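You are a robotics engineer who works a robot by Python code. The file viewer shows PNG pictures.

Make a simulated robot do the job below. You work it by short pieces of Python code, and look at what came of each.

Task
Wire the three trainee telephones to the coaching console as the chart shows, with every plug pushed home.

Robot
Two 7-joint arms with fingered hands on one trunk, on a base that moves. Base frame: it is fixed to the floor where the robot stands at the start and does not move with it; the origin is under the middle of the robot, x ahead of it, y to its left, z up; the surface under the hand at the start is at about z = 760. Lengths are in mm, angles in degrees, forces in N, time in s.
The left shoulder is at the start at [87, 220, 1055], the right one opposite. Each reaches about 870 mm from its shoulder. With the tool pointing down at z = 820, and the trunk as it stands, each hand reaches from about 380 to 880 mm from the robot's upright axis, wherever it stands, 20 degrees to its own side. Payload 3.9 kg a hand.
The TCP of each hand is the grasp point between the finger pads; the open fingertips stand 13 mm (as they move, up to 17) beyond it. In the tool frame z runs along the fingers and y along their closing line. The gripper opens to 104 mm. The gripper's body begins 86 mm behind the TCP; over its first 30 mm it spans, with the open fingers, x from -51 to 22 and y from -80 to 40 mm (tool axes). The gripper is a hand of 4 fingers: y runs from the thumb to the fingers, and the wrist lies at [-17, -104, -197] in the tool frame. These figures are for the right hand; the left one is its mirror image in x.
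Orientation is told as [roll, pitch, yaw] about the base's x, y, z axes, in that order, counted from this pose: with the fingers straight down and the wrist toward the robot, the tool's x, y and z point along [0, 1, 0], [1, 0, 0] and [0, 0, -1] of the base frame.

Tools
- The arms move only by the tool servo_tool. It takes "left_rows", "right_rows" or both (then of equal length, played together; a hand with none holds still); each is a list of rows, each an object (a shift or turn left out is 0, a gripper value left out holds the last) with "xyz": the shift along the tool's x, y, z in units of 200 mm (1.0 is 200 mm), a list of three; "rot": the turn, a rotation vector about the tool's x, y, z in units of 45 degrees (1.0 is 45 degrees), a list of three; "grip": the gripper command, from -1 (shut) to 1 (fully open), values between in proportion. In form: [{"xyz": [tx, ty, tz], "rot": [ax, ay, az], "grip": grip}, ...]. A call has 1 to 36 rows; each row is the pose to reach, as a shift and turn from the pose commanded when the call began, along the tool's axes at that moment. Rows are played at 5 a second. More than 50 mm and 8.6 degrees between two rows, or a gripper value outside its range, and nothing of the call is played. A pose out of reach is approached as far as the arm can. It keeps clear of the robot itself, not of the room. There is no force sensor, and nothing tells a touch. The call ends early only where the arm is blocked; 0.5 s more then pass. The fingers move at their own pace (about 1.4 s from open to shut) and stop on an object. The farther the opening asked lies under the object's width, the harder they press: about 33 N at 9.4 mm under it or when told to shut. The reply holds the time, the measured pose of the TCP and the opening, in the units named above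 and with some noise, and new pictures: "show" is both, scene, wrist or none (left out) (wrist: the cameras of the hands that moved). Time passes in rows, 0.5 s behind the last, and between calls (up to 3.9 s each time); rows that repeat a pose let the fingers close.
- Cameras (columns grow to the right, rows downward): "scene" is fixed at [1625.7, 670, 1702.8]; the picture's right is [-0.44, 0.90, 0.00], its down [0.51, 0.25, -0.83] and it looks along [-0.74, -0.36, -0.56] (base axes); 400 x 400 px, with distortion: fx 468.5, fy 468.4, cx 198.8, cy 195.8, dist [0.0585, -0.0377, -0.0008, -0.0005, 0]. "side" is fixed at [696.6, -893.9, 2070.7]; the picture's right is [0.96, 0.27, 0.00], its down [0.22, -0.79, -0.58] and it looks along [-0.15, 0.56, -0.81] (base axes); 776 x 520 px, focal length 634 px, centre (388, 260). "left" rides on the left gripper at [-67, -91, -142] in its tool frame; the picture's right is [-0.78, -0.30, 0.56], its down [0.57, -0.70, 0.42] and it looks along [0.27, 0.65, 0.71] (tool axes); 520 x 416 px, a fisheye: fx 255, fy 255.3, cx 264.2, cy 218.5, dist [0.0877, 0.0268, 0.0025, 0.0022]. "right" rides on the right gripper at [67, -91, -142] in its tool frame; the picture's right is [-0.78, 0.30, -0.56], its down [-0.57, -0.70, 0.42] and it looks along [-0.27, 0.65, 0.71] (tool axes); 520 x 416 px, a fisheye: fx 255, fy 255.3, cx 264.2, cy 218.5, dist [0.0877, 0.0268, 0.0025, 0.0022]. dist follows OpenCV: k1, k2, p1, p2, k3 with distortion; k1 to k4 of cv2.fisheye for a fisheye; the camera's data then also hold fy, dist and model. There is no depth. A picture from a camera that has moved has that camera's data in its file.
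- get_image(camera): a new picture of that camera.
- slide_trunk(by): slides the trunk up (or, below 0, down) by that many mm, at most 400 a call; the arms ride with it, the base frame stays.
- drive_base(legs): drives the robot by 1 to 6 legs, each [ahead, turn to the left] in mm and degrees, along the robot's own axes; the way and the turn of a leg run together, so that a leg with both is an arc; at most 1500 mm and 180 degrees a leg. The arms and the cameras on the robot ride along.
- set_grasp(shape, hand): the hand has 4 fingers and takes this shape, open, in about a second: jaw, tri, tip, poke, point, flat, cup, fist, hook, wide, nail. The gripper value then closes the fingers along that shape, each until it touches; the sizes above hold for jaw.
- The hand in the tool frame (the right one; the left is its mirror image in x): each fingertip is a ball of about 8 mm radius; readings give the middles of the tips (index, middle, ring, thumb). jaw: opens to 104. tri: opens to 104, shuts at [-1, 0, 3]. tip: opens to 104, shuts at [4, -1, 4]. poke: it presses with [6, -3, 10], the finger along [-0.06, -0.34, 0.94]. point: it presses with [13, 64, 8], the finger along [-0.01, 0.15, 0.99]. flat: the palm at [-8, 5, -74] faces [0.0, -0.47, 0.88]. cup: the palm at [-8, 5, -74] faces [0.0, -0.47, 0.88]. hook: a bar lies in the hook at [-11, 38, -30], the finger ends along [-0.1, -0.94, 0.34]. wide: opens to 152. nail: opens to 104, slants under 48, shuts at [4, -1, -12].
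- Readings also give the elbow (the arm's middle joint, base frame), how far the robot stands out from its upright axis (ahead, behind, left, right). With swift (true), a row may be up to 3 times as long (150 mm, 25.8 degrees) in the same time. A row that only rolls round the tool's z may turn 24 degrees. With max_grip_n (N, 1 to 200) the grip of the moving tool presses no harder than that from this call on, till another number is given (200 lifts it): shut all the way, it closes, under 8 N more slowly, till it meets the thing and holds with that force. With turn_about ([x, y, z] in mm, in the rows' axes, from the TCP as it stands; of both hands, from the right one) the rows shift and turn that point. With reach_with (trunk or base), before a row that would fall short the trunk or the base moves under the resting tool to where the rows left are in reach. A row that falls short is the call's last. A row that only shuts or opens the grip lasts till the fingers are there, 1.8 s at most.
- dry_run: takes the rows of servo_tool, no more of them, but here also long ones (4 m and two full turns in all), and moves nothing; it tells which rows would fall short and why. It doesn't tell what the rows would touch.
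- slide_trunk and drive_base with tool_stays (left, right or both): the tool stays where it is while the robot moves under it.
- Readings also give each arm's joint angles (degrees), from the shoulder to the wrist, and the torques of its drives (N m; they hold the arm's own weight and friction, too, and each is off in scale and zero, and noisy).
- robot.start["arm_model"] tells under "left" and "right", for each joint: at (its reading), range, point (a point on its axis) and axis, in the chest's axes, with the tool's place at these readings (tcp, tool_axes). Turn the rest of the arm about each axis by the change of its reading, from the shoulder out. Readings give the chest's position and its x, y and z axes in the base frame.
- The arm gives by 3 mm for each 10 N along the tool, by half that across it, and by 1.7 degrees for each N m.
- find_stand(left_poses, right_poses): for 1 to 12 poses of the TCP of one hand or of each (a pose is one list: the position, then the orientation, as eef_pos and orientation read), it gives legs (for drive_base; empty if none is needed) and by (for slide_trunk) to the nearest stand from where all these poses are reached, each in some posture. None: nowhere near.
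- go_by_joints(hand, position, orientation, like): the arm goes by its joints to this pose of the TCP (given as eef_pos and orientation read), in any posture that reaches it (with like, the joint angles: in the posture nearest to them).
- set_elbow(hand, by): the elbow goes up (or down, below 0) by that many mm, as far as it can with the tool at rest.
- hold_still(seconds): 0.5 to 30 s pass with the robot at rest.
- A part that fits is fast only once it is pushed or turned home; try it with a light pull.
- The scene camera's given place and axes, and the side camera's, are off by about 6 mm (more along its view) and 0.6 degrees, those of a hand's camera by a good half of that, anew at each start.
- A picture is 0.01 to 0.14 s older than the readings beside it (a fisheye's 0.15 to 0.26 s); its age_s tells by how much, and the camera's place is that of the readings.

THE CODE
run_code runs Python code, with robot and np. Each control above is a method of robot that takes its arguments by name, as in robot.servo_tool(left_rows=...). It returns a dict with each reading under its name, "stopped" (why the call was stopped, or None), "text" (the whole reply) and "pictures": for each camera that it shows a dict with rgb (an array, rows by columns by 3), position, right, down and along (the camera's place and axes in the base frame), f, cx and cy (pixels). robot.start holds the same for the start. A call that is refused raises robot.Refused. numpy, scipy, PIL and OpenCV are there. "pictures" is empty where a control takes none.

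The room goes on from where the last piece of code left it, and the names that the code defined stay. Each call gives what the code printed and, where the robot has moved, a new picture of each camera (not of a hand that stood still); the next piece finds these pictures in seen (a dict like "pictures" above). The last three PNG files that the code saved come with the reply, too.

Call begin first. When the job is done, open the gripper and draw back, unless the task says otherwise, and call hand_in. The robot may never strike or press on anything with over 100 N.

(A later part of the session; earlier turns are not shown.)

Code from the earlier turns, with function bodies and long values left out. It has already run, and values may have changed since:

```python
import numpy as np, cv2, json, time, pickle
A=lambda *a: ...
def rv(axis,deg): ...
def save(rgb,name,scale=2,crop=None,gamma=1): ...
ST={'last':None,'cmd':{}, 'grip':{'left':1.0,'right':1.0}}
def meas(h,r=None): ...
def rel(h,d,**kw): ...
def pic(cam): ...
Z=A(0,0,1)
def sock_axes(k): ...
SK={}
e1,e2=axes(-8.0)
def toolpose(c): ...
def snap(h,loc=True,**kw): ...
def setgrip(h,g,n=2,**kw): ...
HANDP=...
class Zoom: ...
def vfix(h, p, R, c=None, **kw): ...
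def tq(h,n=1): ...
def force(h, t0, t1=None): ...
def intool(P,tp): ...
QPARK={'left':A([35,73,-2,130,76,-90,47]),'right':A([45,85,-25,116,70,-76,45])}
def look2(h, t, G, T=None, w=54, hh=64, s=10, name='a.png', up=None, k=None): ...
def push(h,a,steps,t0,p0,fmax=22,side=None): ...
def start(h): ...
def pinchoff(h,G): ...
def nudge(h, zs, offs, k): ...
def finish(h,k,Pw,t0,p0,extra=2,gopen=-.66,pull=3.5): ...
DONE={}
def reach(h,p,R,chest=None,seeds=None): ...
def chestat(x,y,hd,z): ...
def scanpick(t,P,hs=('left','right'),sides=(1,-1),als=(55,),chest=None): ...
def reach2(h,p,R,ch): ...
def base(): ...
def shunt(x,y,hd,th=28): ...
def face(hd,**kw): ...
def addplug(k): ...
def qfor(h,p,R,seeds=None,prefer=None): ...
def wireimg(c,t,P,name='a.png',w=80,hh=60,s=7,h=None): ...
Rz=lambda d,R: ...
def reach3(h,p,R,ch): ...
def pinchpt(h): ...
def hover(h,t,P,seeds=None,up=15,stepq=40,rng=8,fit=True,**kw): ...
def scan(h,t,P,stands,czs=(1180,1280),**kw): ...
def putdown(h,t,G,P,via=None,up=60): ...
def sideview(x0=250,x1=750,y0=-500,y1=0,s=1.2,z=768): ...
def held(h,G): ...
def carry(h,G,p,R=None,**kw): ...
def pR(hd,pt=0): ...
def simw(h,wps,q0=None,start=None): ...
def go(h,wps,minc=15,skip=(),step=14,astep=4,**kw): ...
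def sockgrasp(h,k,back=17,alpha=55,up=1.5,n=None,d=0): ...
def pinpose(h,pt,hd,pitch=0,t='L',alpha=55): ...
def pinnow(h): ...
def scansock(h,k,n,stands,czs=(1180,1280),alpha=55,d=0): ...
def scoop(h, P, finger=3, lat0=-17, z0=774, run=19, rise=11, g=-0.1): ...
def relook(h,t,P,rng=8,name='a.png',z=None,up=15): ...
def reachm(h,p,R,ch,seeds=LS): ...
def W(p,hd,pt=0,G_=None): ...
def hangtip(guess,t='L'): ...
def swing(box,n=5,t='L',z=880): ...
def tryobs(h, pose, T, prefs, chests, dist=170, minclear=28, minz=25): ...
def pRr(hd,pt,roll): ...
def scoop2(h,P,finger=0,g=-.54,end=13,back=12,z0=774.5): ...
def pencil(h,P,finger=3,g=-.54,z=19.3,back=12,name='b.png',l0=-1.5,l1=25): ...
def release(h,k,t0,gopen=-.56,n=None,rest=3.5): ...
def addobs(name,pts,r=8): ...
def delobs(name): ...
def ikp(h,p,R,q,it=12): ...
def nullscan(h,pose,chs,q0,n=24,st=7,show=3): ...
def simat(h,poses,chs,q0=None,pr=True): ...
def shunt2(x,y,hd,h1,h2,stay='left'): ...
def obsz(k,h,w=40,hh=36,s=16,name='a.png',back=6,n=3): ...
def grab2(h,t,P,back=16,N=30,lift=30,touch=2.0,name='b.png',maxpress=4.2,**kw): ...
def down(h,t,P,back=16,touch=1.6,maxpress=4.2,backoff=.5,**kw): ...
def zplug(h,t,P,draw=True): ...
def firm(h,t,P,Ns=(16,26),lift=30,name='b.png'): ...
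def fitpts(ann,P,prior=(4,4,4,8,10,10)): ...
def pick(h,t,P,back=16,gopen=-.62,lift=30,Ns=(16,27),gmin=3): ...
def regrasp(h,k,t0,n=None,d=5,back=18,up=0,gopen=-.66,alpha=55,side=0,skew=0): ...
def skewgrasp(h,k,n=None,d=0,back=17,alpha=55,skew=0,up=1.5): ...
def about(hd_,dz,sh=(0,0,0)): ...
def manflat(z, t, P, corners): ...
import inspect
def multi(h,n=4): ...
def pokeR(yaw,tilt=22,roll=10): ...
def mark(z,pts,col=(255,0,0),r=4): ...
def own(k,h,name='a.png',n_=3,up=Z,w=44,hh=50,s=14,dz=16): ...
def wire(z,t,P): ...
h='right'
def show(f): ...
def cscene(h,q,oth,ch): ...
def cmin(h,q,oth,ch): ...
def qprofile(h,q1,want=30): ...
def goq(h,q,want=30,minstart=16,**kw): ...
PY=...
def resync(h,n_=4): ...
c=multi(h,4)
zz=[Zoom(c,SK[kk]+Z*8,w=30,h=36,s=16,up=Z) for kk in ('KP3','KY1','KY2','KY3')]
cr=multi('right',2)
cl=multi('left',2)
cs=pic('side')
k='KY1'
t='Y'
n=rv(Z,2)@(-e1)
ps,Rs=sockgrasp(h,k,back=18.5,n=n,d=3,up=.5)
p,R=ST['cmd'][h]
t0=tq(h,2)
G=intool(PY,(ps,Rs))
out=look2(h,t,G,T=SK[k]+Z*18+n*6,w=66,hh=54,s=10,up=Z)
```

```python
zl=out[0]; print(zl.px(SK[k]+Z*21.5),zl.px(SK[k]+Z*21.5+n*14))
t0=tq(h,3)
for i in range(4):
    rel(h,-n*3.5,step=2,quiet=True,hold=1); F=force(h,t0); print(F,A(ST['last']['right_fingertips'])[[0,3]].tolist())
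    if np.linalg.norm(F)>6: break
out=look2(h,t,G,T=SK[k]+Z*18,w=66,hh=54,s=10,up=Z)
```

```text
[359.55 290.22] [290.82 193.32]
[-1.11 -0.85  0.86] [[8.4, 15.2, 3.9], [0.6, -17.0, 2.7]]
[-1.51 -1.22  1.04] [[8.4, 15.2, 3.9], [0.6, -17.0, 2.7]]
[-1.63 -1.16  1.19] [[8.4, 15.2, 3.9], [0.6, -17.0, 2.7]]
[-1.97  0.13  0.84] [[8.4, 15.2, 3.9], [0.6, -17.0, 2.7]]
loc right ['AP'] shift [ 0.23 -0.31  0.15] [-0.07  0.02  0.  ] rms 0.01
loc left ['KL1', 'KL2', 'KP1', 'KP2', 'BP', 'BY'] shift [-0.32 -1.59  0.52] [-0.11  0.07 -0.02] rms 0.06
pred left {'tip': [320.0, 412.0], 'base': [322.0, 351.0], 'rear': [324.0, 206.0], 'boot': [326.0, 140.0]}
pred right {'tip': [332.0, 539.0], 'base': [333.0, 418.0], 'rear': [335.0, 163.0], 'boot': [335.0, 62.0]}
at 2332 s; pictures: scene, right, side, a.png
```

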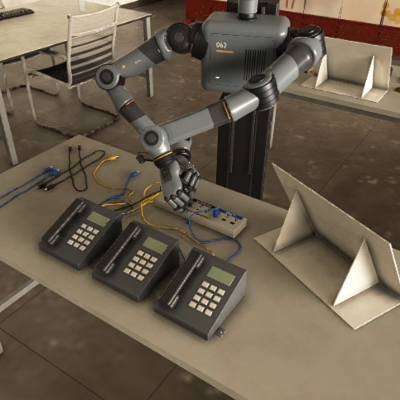

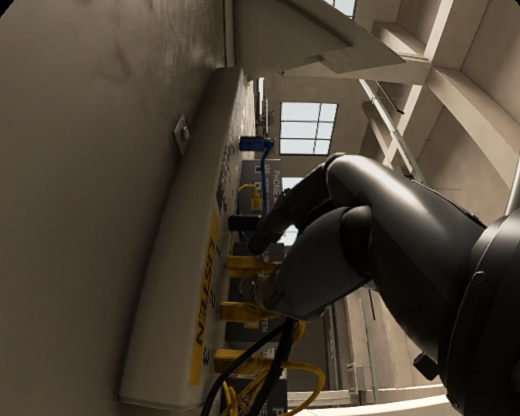

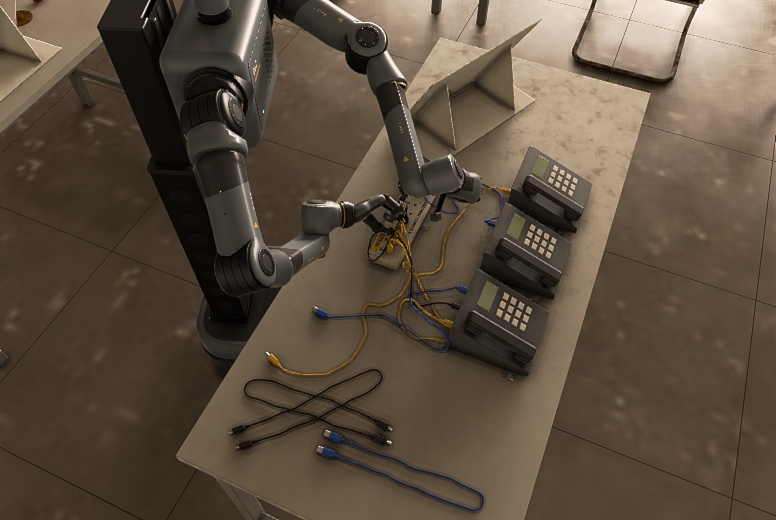

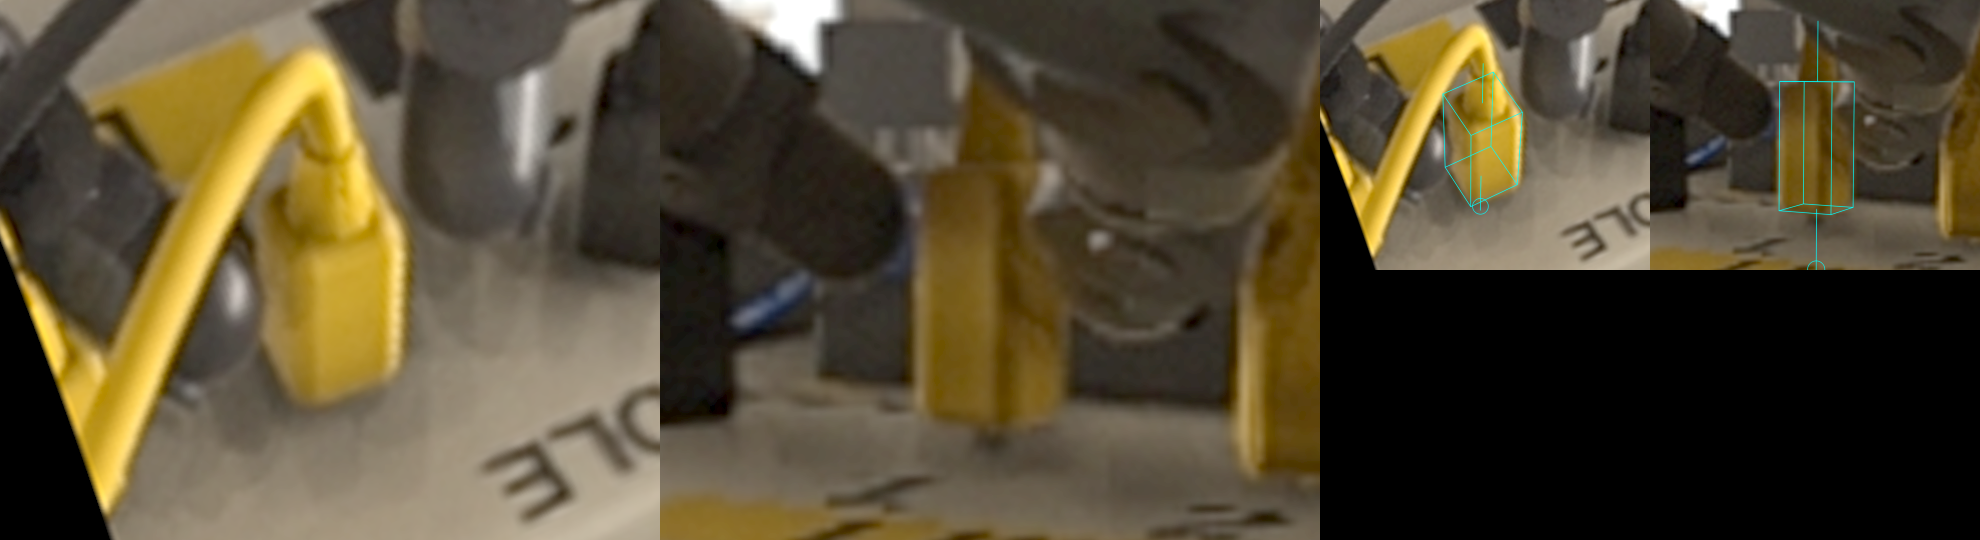

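```python
rel(h,-n*1.0-Z*1.5,step=1.5,quiet=True,hold=2)
t0,p0=start(h)
r=setgrip(h,-1,n=5,max_grip_n=8); print(r['right_finger_gap'],force(h,t0))
r=setgrip(h,-1,n=2,max_grip_n=16); r=setgrip(h,-1,n=2,max_grip_n=27); print(r['right_finger_gap'],force(h,t0))
push(h,-Z,[1.3]*6,t0,p0,fmax=15)
out=look2(h,t,G,T=SK[k]+Z*18,w=66,hh=54,s=10,up=Z)
```

```text
3.2 [ 0.71 -0.09 -1.5 ]
0.4 [-0.06  2.35 -3.96]
cmd 1.3 meas 1.6 side [0.7 2.3 0. ] F [-1.  1. -1.] gap 0.0
cmd 2.6 meas 1.8 side [0.8 2.3 0. ] F [-1.  2.  0.] gap 0.0
cmd 3.9 meas 1.1 side [1.4 1.6 0. ] F [-1.  1.  2.] gap 0.0
cmd 5.2 meas 1.5 side [1.1 1.6 0. ] F [-1.  1.  5.] gap 0.0
cmd 6.5 meas 1.6 side [1.2 1.8 0. ] F [-1.  1.  5.] gap 0.0
cmd 7.8 meas 4.2 side [1.  2.3 0. ] F [-1.  1.  8.] gap 0.0
loc right ['AL', 'AP'] shift [ 0.36 -0.44  0.17] [-0.12  0.03  0.01] rms 0.01
loc left ['KL1', 'KL2', 'KP1', 'KP2', 'BP', 'BY'] shift [-0.36  0.06 -0.12] [-0.05  0.03  0.08] rms 0.05
pred left {'tip': [343.0, 425.0], 'base': [344.0, 367.0], 'rear': [346.0, 227.0], 'boot': [347.0, 164.0]}
pred right {'tip': [308.0, 583.0], 'base': [310.0, 463.0], 'rear': [313.0, 209.0], 'boot': [315.0, 109.0]}
at 2341 s; pictures: scene, right, side, a.png
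```

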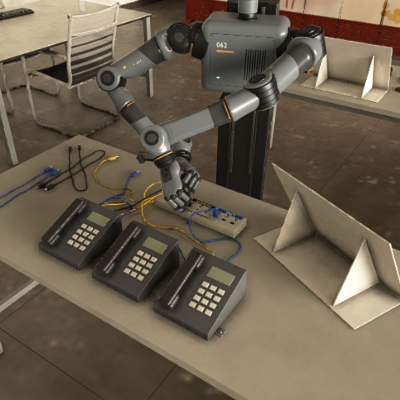

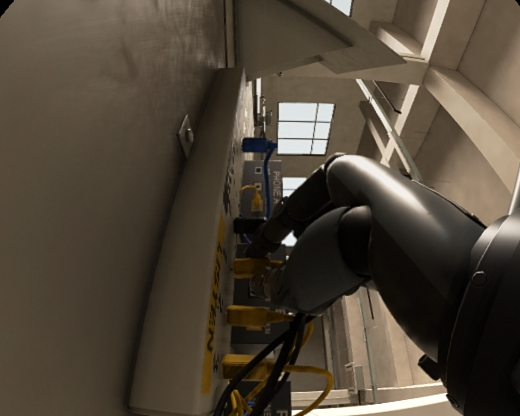

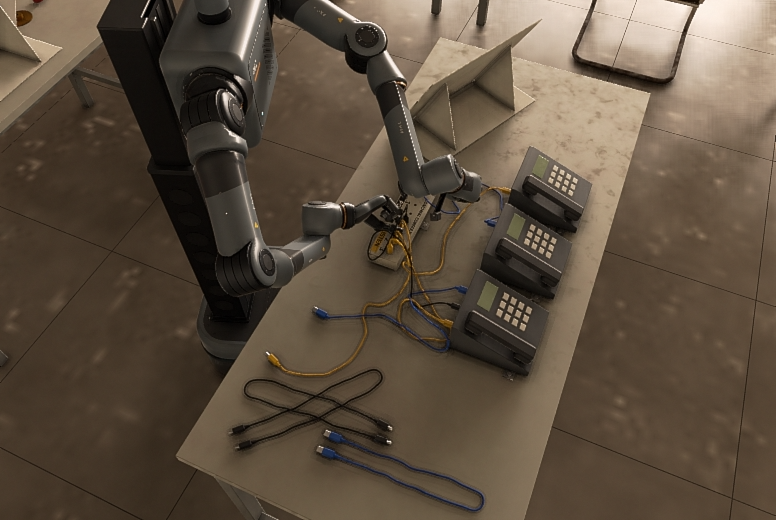

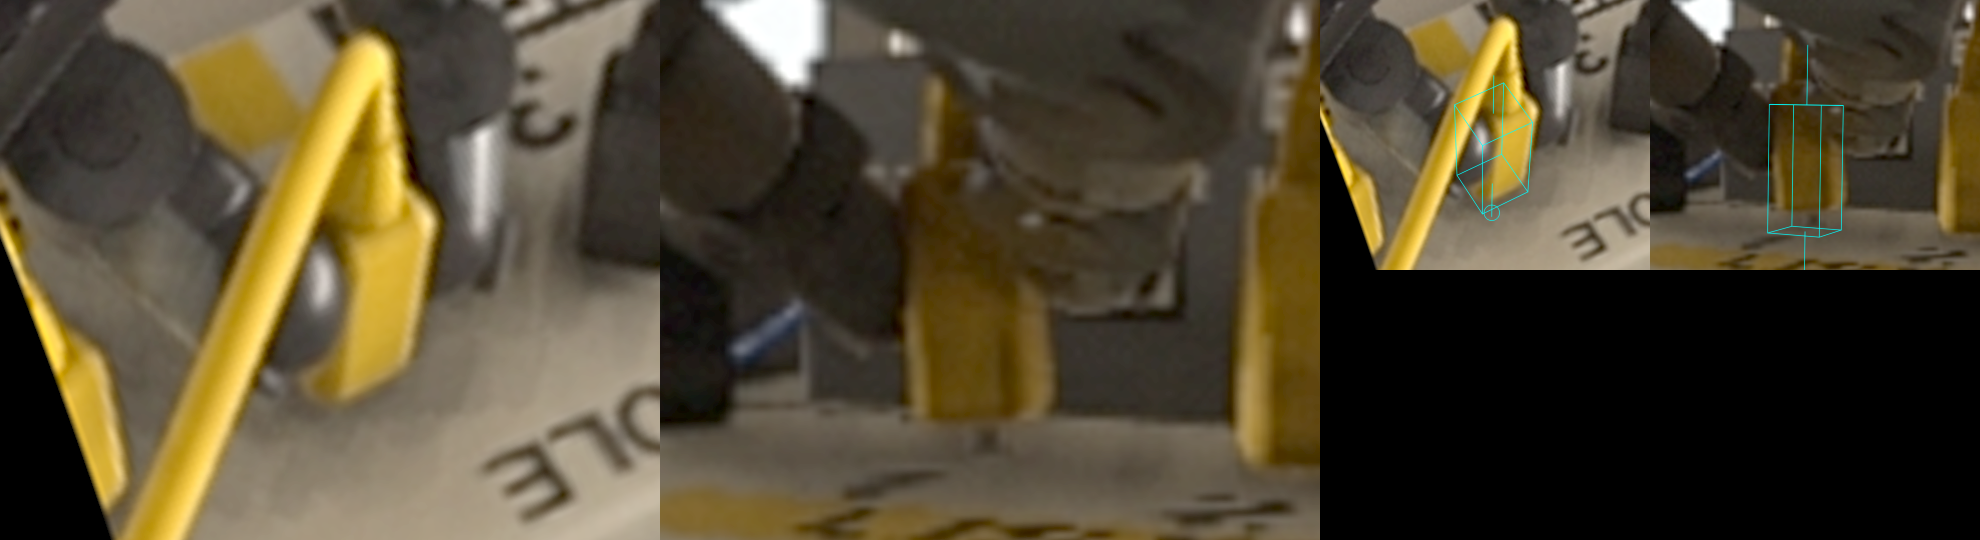

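```python
def tipsrel(h,k,n):
    c=snap(h,verbose=False); p_,R_=toolpose(c); y=np.cross(n,-sock_axes(k)[2]); a=sock_axes(k)[2]
    o=[]
    for i,nm in ((0,'index'),(3,'thumb')):
        w_=p_+R_@A(ST['last'][h+'_fingertips'][i])-SK[k]; o.append(A([w_@a,w_@y,w_@n])); print(nm,'out %.1f  y %.1f  n %.1f'%tuple(o[-1]))
    return o
print(ST['last']['right_fingertips']); tipsrel(h,k,n)
release(h,k,t0,gopen=-.68,rest=1.5)
rel(h,Z*0,quiet=True,hold=2)
print(ST['last']['right_fingertips']); tipsrel(h,k,n)
out=look2(h,t,G,T=SK[k]+Z*18,w=66,hh=54,s=10,up=Z)
```

```text
[[7.4, 6.8, 3.7], [-10.9, -1.5, -56.8], [-30.0, -2.9, -65.5], [-6.1, -9.4, 2.4]]
index out 16.1  y -10.5  n 1.6
thumb out 22.4  y 9.2  n -2.5
F before opening [-0.11  4.06  1.25]
open 17.9
[[7.8, 15.2, 4.5], [-11.6, -3.6, -46.2], [-29.5, -7.5, -53.6], [0.9, -16.5, 2.8]]
index out 17.0  y -16.6  n -0.4
thumb out 14.2  y 15.7  n 1.7
loc right ['AL', 'AP'] shift [ 0.5  -0.72  0.37] [-0.21  0.07  0.01] rms 0.01
loc left ['KL1', 'KL2', 'KP1', 'KP2', 'BP', 'BY'] shift [-0.31  0.18 -0.03] [-0.06  0.03  0.08] rms 0.05
pred left {'tip': [327.0, 440.0], 'base': [328.0, 381.0], 'rear': [331.0, 241.0], 'boot': [333.0, 178.0]}
pred right {'tip': [330.0, 590.0], 'base': [331.0, 469.0], 'rear': [333.0, 215.0], 'boot': [333.0, 115.0]}
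at 2347 s; pictures: scene, right, side, a.png
```

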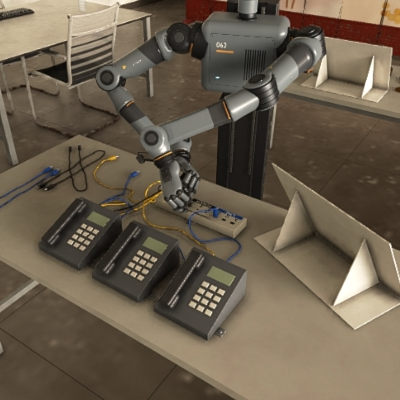

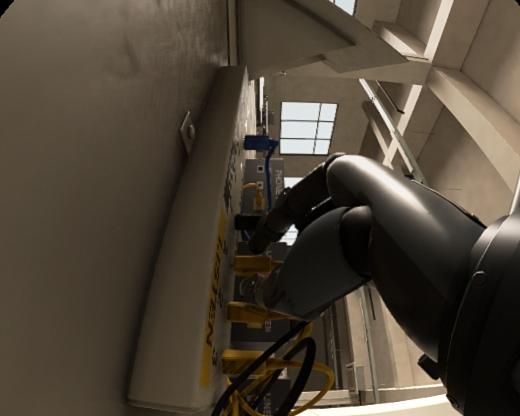

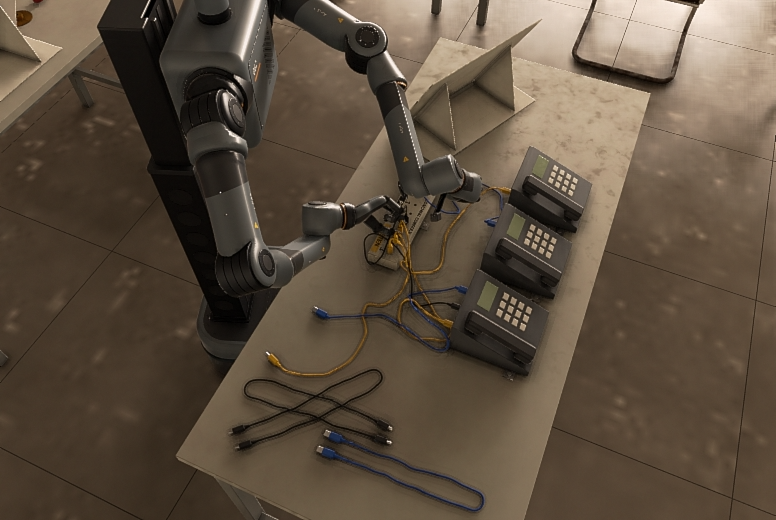

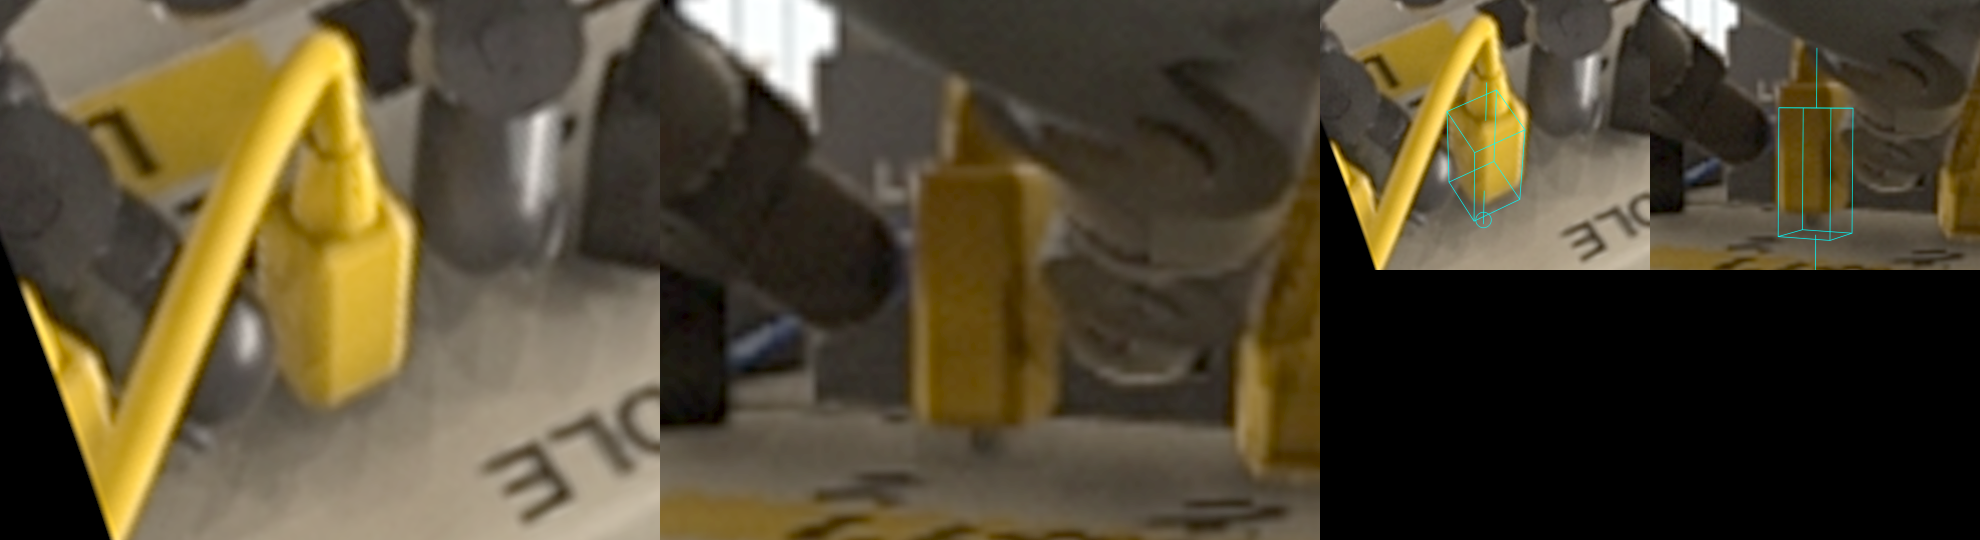

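```python
rel(h,n*.8+np.cross(n,-Z)*.4,step=1.5,quiet=True,hold=2)
t0,p0=start(h)
r=setgrip(h,-1,n=5,max_grip_n=8); print(r['right_finger_gap'],r['right_fingertips'],force(h,t0)); tipsrel(h,k,n)
r=setgrip(h,-1,n=3,max_grip_n=16); print(r['right_finger_gap'],r['right_fingertips'],force(h,t0)); tipsrel(h,k,n)
out=look2(h,t,G,T=SK[k]+Z*18,w=66,hh=54,s=10,up=Z)
```

```text
7.8 [[8.1, 11.6, 4.6], [-11.5, -3.2, -54.0], [-29.6, -7.3, -62.7], [-0.1, -12.3, 2.4]] [ 1.26 -2.02 -2.14]
index out 15.0  y -11.8  n -0.4
thumb out 15.7  y 13.5  n 0.2
6.7 [[8.4, 9.6, 3.3], [-10.6, -2.9, -57.2], [-29.6, -4.0, -63.5], [-0.9, -11.2, 2.4]] [ 0.21 -1.96 -3.04]
index out 14.6  y -10.4  n 1.1
thumb out 16.3  y 12.3  n -0.4
loc right ['AL', 'AP'] shift [ 0.14 -0.27 -0.11] [-0.04 -0.02 -0.  ] rms 0.02
loc left ['KL1', 'KL2', 'KP1', 'KP2', 'BP', 'BY'] shift [-0.43 -0.86  1.21] [-0.1  -0.    0.08] rms 0.05
pred left {'tip': [320.0, 453.0], 'base': [321.0, 395.0], 'rear': [324.0, 256.0], 'boot': [325.0, 194.0]}
pred right {'tip': [342.0, 602.0], 'base': [343.0, 481.0], 'rear': [345.0, 227.0], 'boot': [346.0, 127.0]}
at 2353 s; pictures: scene, right, side, a.png
```

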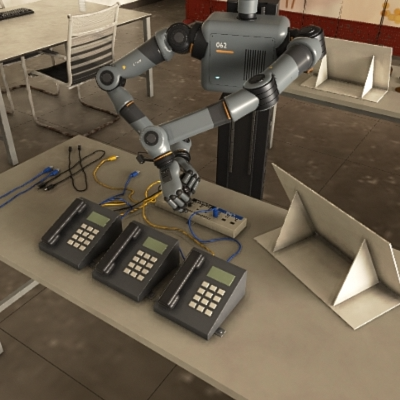

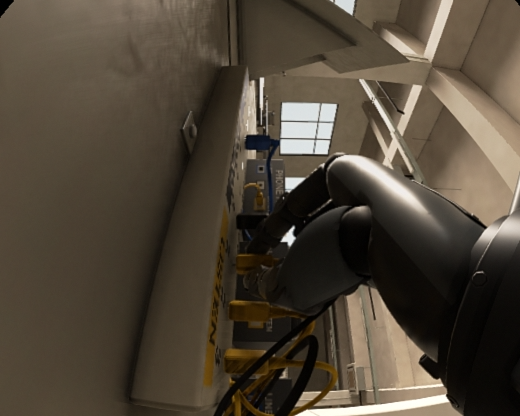

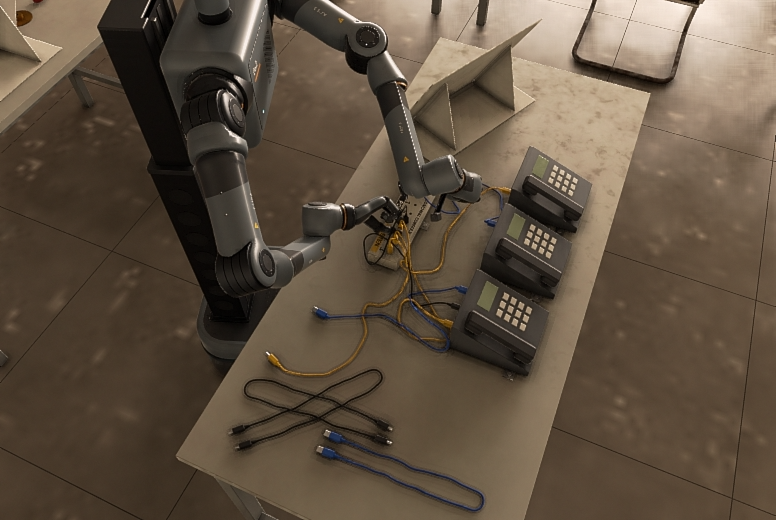

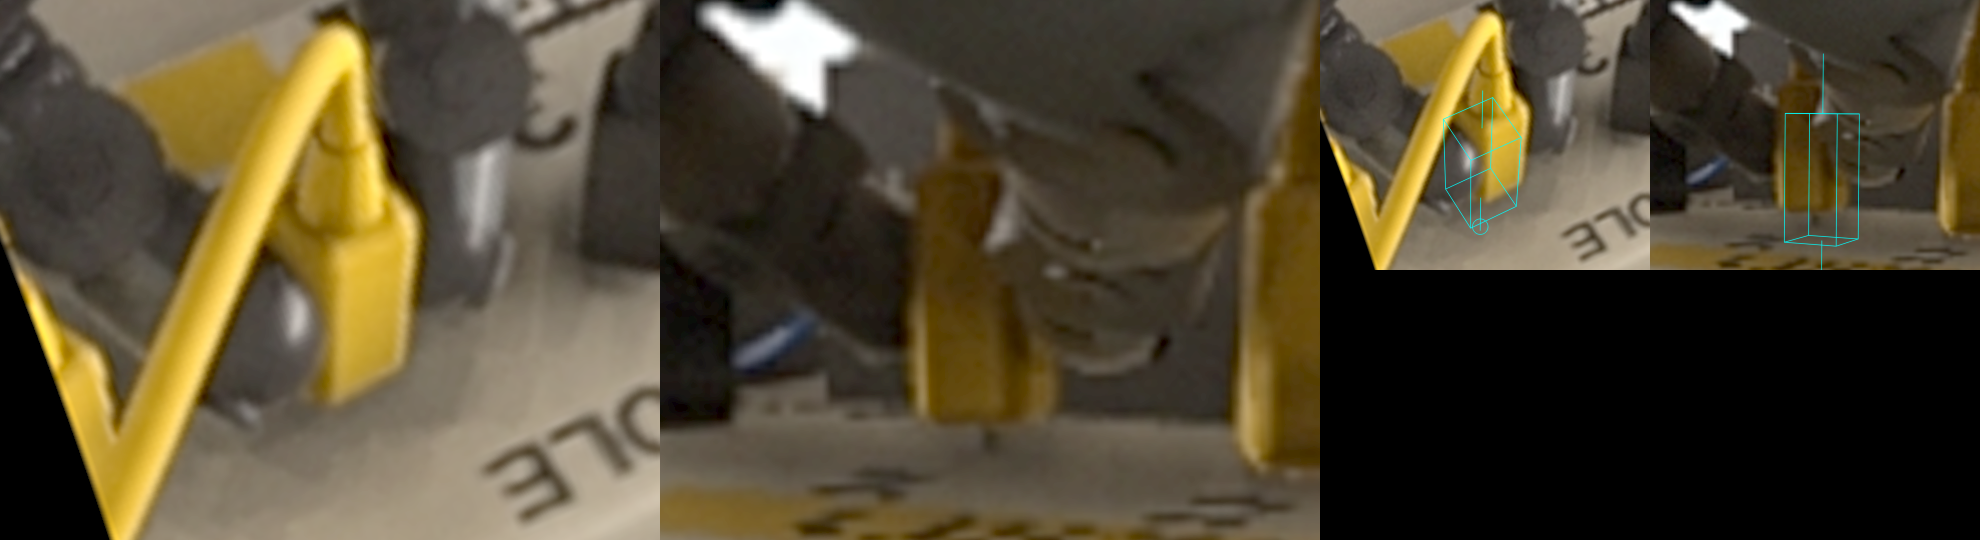

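```python
r=setgrip(h,-1,n=2,max_grip_n=23); print(r['right_finger_gap'],r['right_fingertips'])
rel(h,np.cross(n,-Z)*.7,quiet=True,hold=1)
push(h,-Z,[1.4]*8,t0,p0,fmax=16); print(ST['last']['right_fingertips'])
out=look2(h,t,G,T=SK[k]+Z*18,w=66,hh=54,s=10,up=Z)
```

```text
6.3 [[8.4, 9.6, 3.3], [-10.6, -2.9, -57.2], [-29.6, -4.0, -63.5], [-1.6, -9.6, 2.2]]
cmd 1.4 meas 1.8 side [ 1.  -1.4  0. ] F [ 1.  1. -2.] gap 5.9
cmd 2.8 meas 0.9 side [-0.2 -1.6  0. ] F [ 1. -1.  2.] gap 5.9
cmd 4.2 meas 1.0 side [-0.4 -1.7  0. ] F [ 1. -1.  5.] gap 5.9
cmd 5.6 meas 1.4 side [-0.3 -1.7  0. ] F [ 1. -1.  7.] gap 5.9
cmd 7.0 meas 3.0 side [-0.6 -0.6  0. ] F [ 0. -1. 11.] gap 5.9
cmd 8.4 meas 3.5 side [-0.2 -1.   0. ] F [-1. -3. 11.] gap 5.9
cmd 9.8 meas 4.8 side [ 0.  -0.9  0. ] F [ 1. -2. 11.] gap 5.9
cmd 11.2 meas 5.2 side [ 0.  -0.9  0. ] F [ 0. -3. 15.] gap 5.9
[[8.4, 9.6, 3.3], [-10.6, -2.9, -57.2], [-29.6, -4.0, -63.5], [-1.0, -10.4, 2.1]]
loc right ['AL'] shift [ 0.36 -0.44  0.68] [-0.12  0.15  0.02] rms 0.02
loc left ['KL1', 'KL2', 'KP1', 'KP2', 'BP', 'BY'] shift [ 0.64 -0.42 -0.15] [-0.    0.    0.04] rms 0.05
pred left {'tip': [319.0, 473.0], 'base': [318.0, 417.0], 'rear': [318.0, 283.0], 'boot': [318.0, 222.0]}
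pred right {'tip': [345.0, 650.0], 'base': [346.0, 527.0], 'rear': [348.0, 272.0], 'boot': [349.0, 172.0]}
at 2359 s; pictures: scene, right, side, a.png
```

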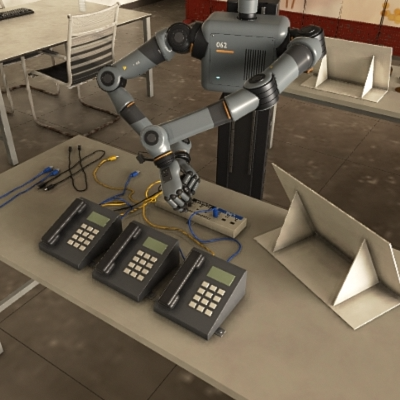

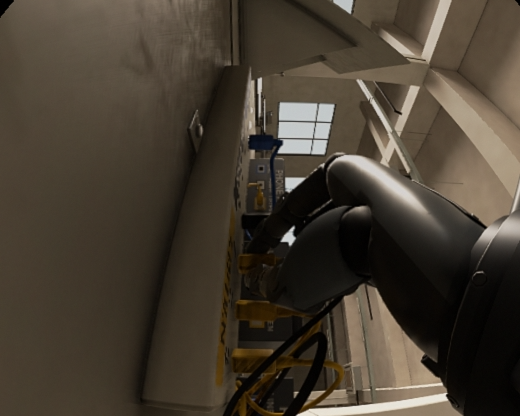

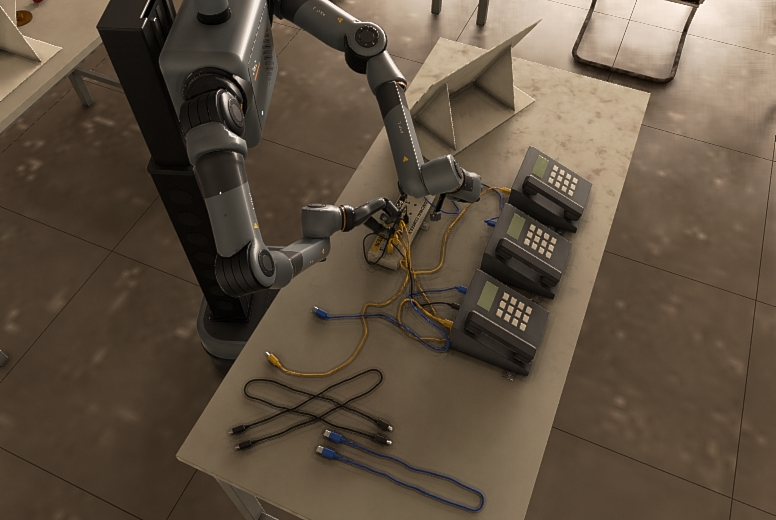

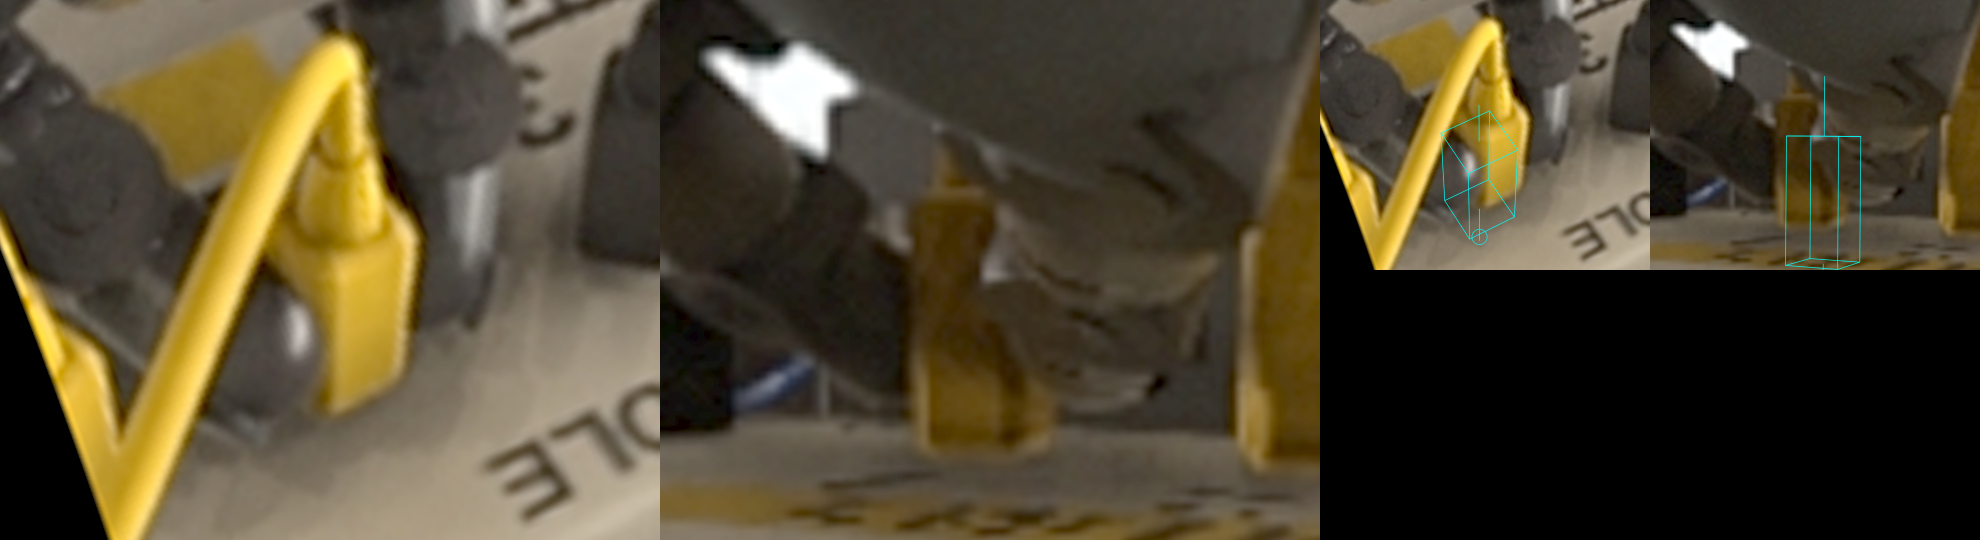

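```python
push(h,-Z,[1.0,1.0],t0,p0,fmax=18.5)
release(h,k,t0,gopen=-.69,rest=2.5)
rel(h,Z*1.5,quiet=True,hold=1); tipsrel(h,k,n)
t0=tq(h,2)
for i in range(3):
    rel(h,n*7+Z*1,step=3,quiet=True,hold=1); print(force(h,t0))
rel(h,n*35+e2*14+Z*3,step=5,quiet=True,hold=1)
c=multi(h,4); print('cam',c['position']-SK[k])
save(c['rgb'],'c.png',scale=4,crop=(150,100,400,416),gamma=.55)
zz=[Zoom(c,SK[kk]+Z*8,w=24,h=36,s=16,up=Z) for kk in ('KL3','KP3','KY1','KY2','KY3')]
save(np.hstack([z_.im for z_ in zz]),'b.png',1)
cs=pic('side'); save(cs['rgb'],'a.png',scale=6,crop=(330,170,500,340),gamma=.7)
```

```text
cmd 12.2 meas 4.0 side [-0.4 -0.9  0. ] F [-0. -4. 17.] gap 5.4
cmd 13.2 meas 8.8 side [-1.  -1.5  0. ] F [-1. -3. 12.] gap 5.6
F before opening [-0.12 -1.35  1.91]
open 18.0
index out 10.6  y -13.7  n 0.9
thumb out 11.3  y 18.6  n -0.1
[ 1.06 -1.34  1.25]
[ 1.12 -3.    1.15]
[ 3.46 -1.15 -0.66]
cam [-224.62  -36.63   27.08]
at 2372 s; pictures: scene, right, side, c.png, b.png, a.png
```

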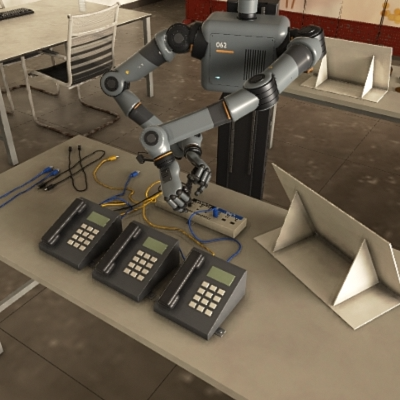

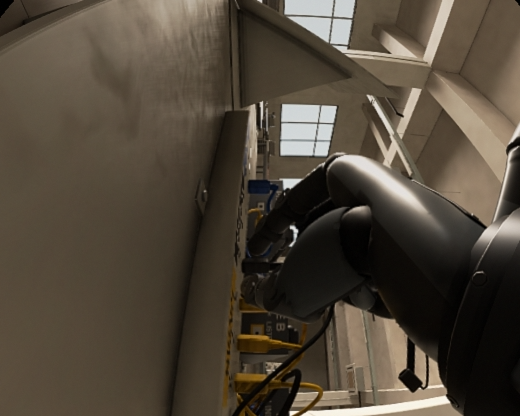

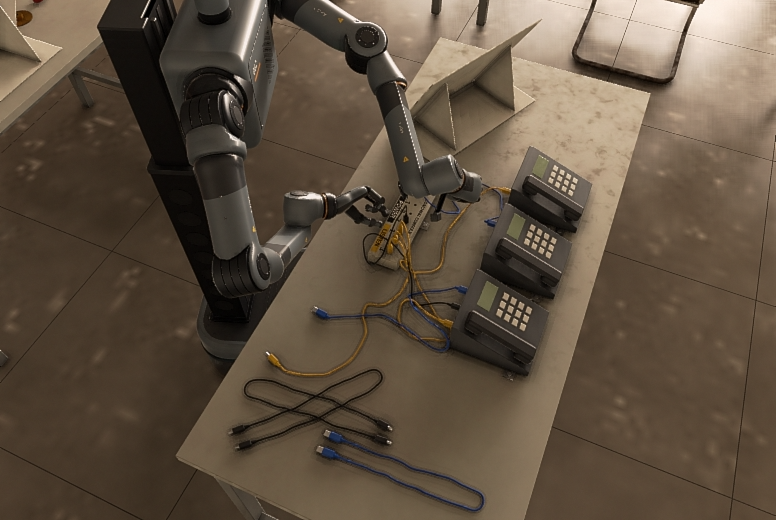

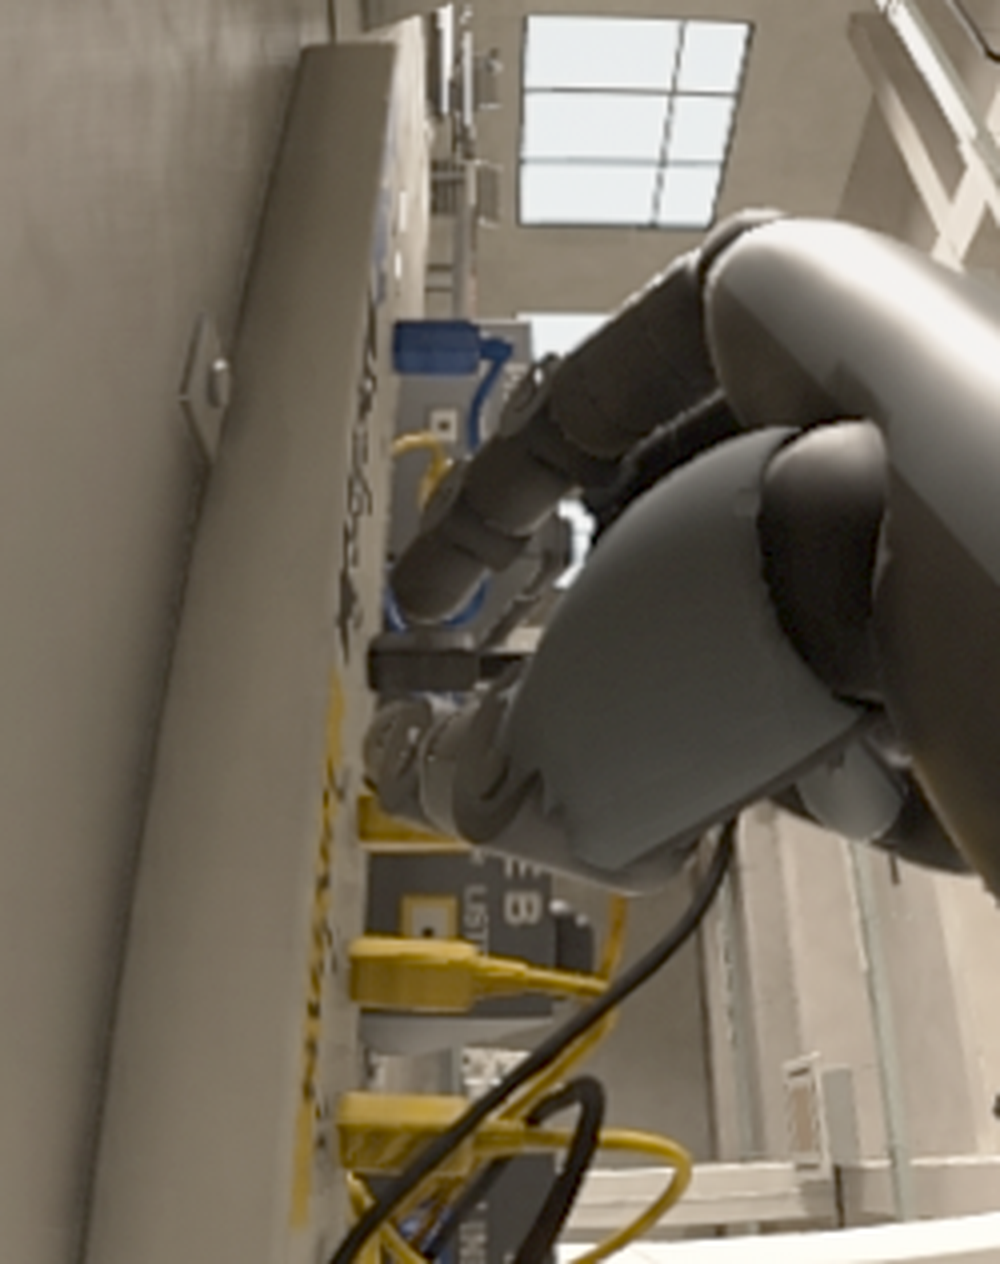

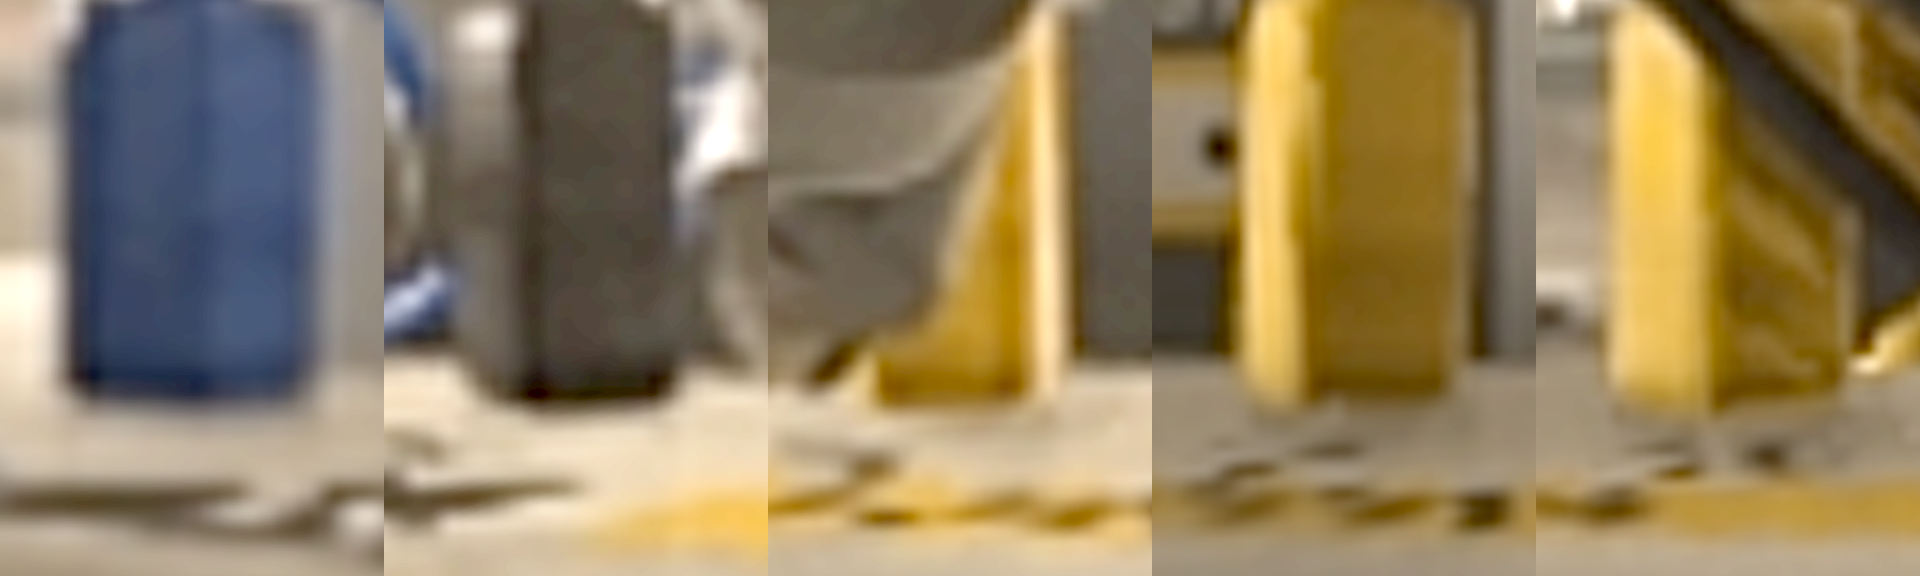

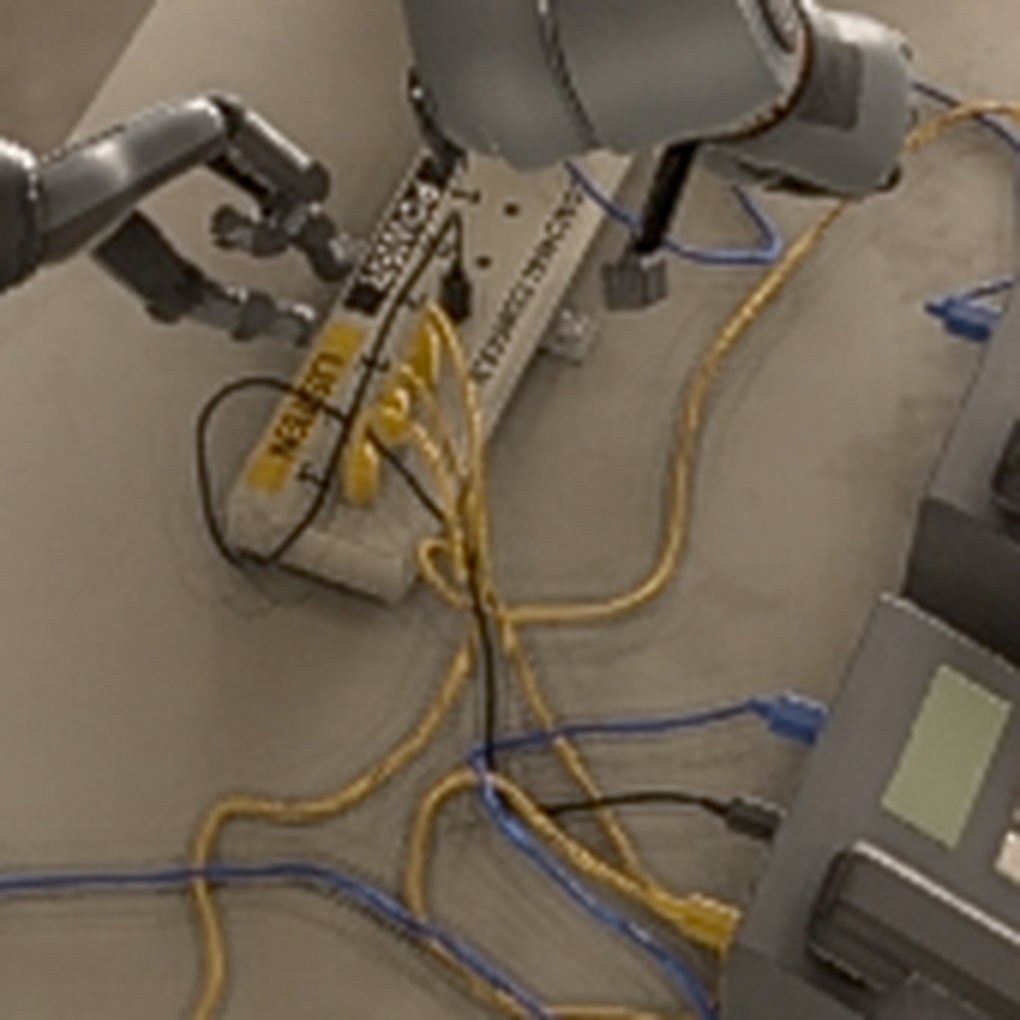

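```python
DONE['KY1']='Y2'
resync(h,2)
delobs('cordK'); addobs('cordK',[SK['KP3']+Z*60,SK['KP3']+Z*100-e2*25-e1*12,SK['KP3']+Z*75-e1*20-e2*70,SK['KP3']+Z*10-e1*20-e2*150,SK['KP3']+Z*50-e1*75-e2*100],r=5)
r=goq('left',QPARK['left'],want=28)
p,R=ST['cmd'][h]
go(h,[(p-e1*15+Z*15+e2*10,R),(p-e1*10+Z*90+e2*10,rv(e2,10)@R),(p+e1*20+Z*170-e2*10,rv(e2,25)@R)],skip=('console','cordK'))
```

```text
resync [ 1.38 -0.69 -1.14]
goq guard start 28 goal 84 worst 31 z 882/1213 min 1035
goq vias 3 clear 25
left t 2380.4 pos [ 461.5  436.7 1215.6] rpy [-7.2 -2.8  5.5] gap 20.1 err [-0.63 -0.13  0.19] [-0.09 -0.07  0.19] 
   q [ 34.7  83.   -5.  130.7  81.2 -81.2  48.9] elbow [  70.7  616.4 1237.1] stopped None
left clear {}
sim right err 130 margin 2 [ 23.  93. -66. 142. -12. -42.  52.] {'console': (17, 'hand5'), 'cordK': (23, 'hand5')}
right hand would fall short: row 3, 4 (row 3: joint 4 at its end (1 is at the shoulder); short by 12.0 mm and 2.0 degrees; the last pose is in reach with the trunk moved by 50.0 mm; with reach_with the robot looks for a place from which the rows are in reach)
right fingertips at the last pose, as now bent (base frame): [[429.0, 81.0, 979.0], [412.0, 57.0, 1028.0], [422.0, 45.0, 1043.0], [423.0, 49.0, 979.0]]
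Traceback (most recent call last):
  File "code368", line 6, in <module>
    go(h,[(p-e1*15+Z*15+e2*10,R),(p-e1*10+Z*90+e2*10,rv(e2,10)@R),(p+e1*20+Z*170-e2*10,rv(e2,25)@R)],skip=('console','cordK'))
    ~~^^^^^^^^^^^^^^^^^^^^^^^^^^^^^^^^^^^^^^^^^^^^^^^^^^^^^^^^^^^^^^^^^^^^^^^^^^^^^^^^^^^^^^^^^^^^^^^^^^^^^^^^^^^^^^^^^^^^^^^^
  File "code113", line 13, in go
    if bad or 'every row is in reach' not in r['text']: print(r['text'][:600]); raise RuntimeError('not played %s'%bad)
                                                                                ^^^^^^^^^^^^^^^^^^^^^^^^^^^^^^^^^^^^^^^
RuntimeError: not played {}
at 2380 s; pictures: scene, left, side
```

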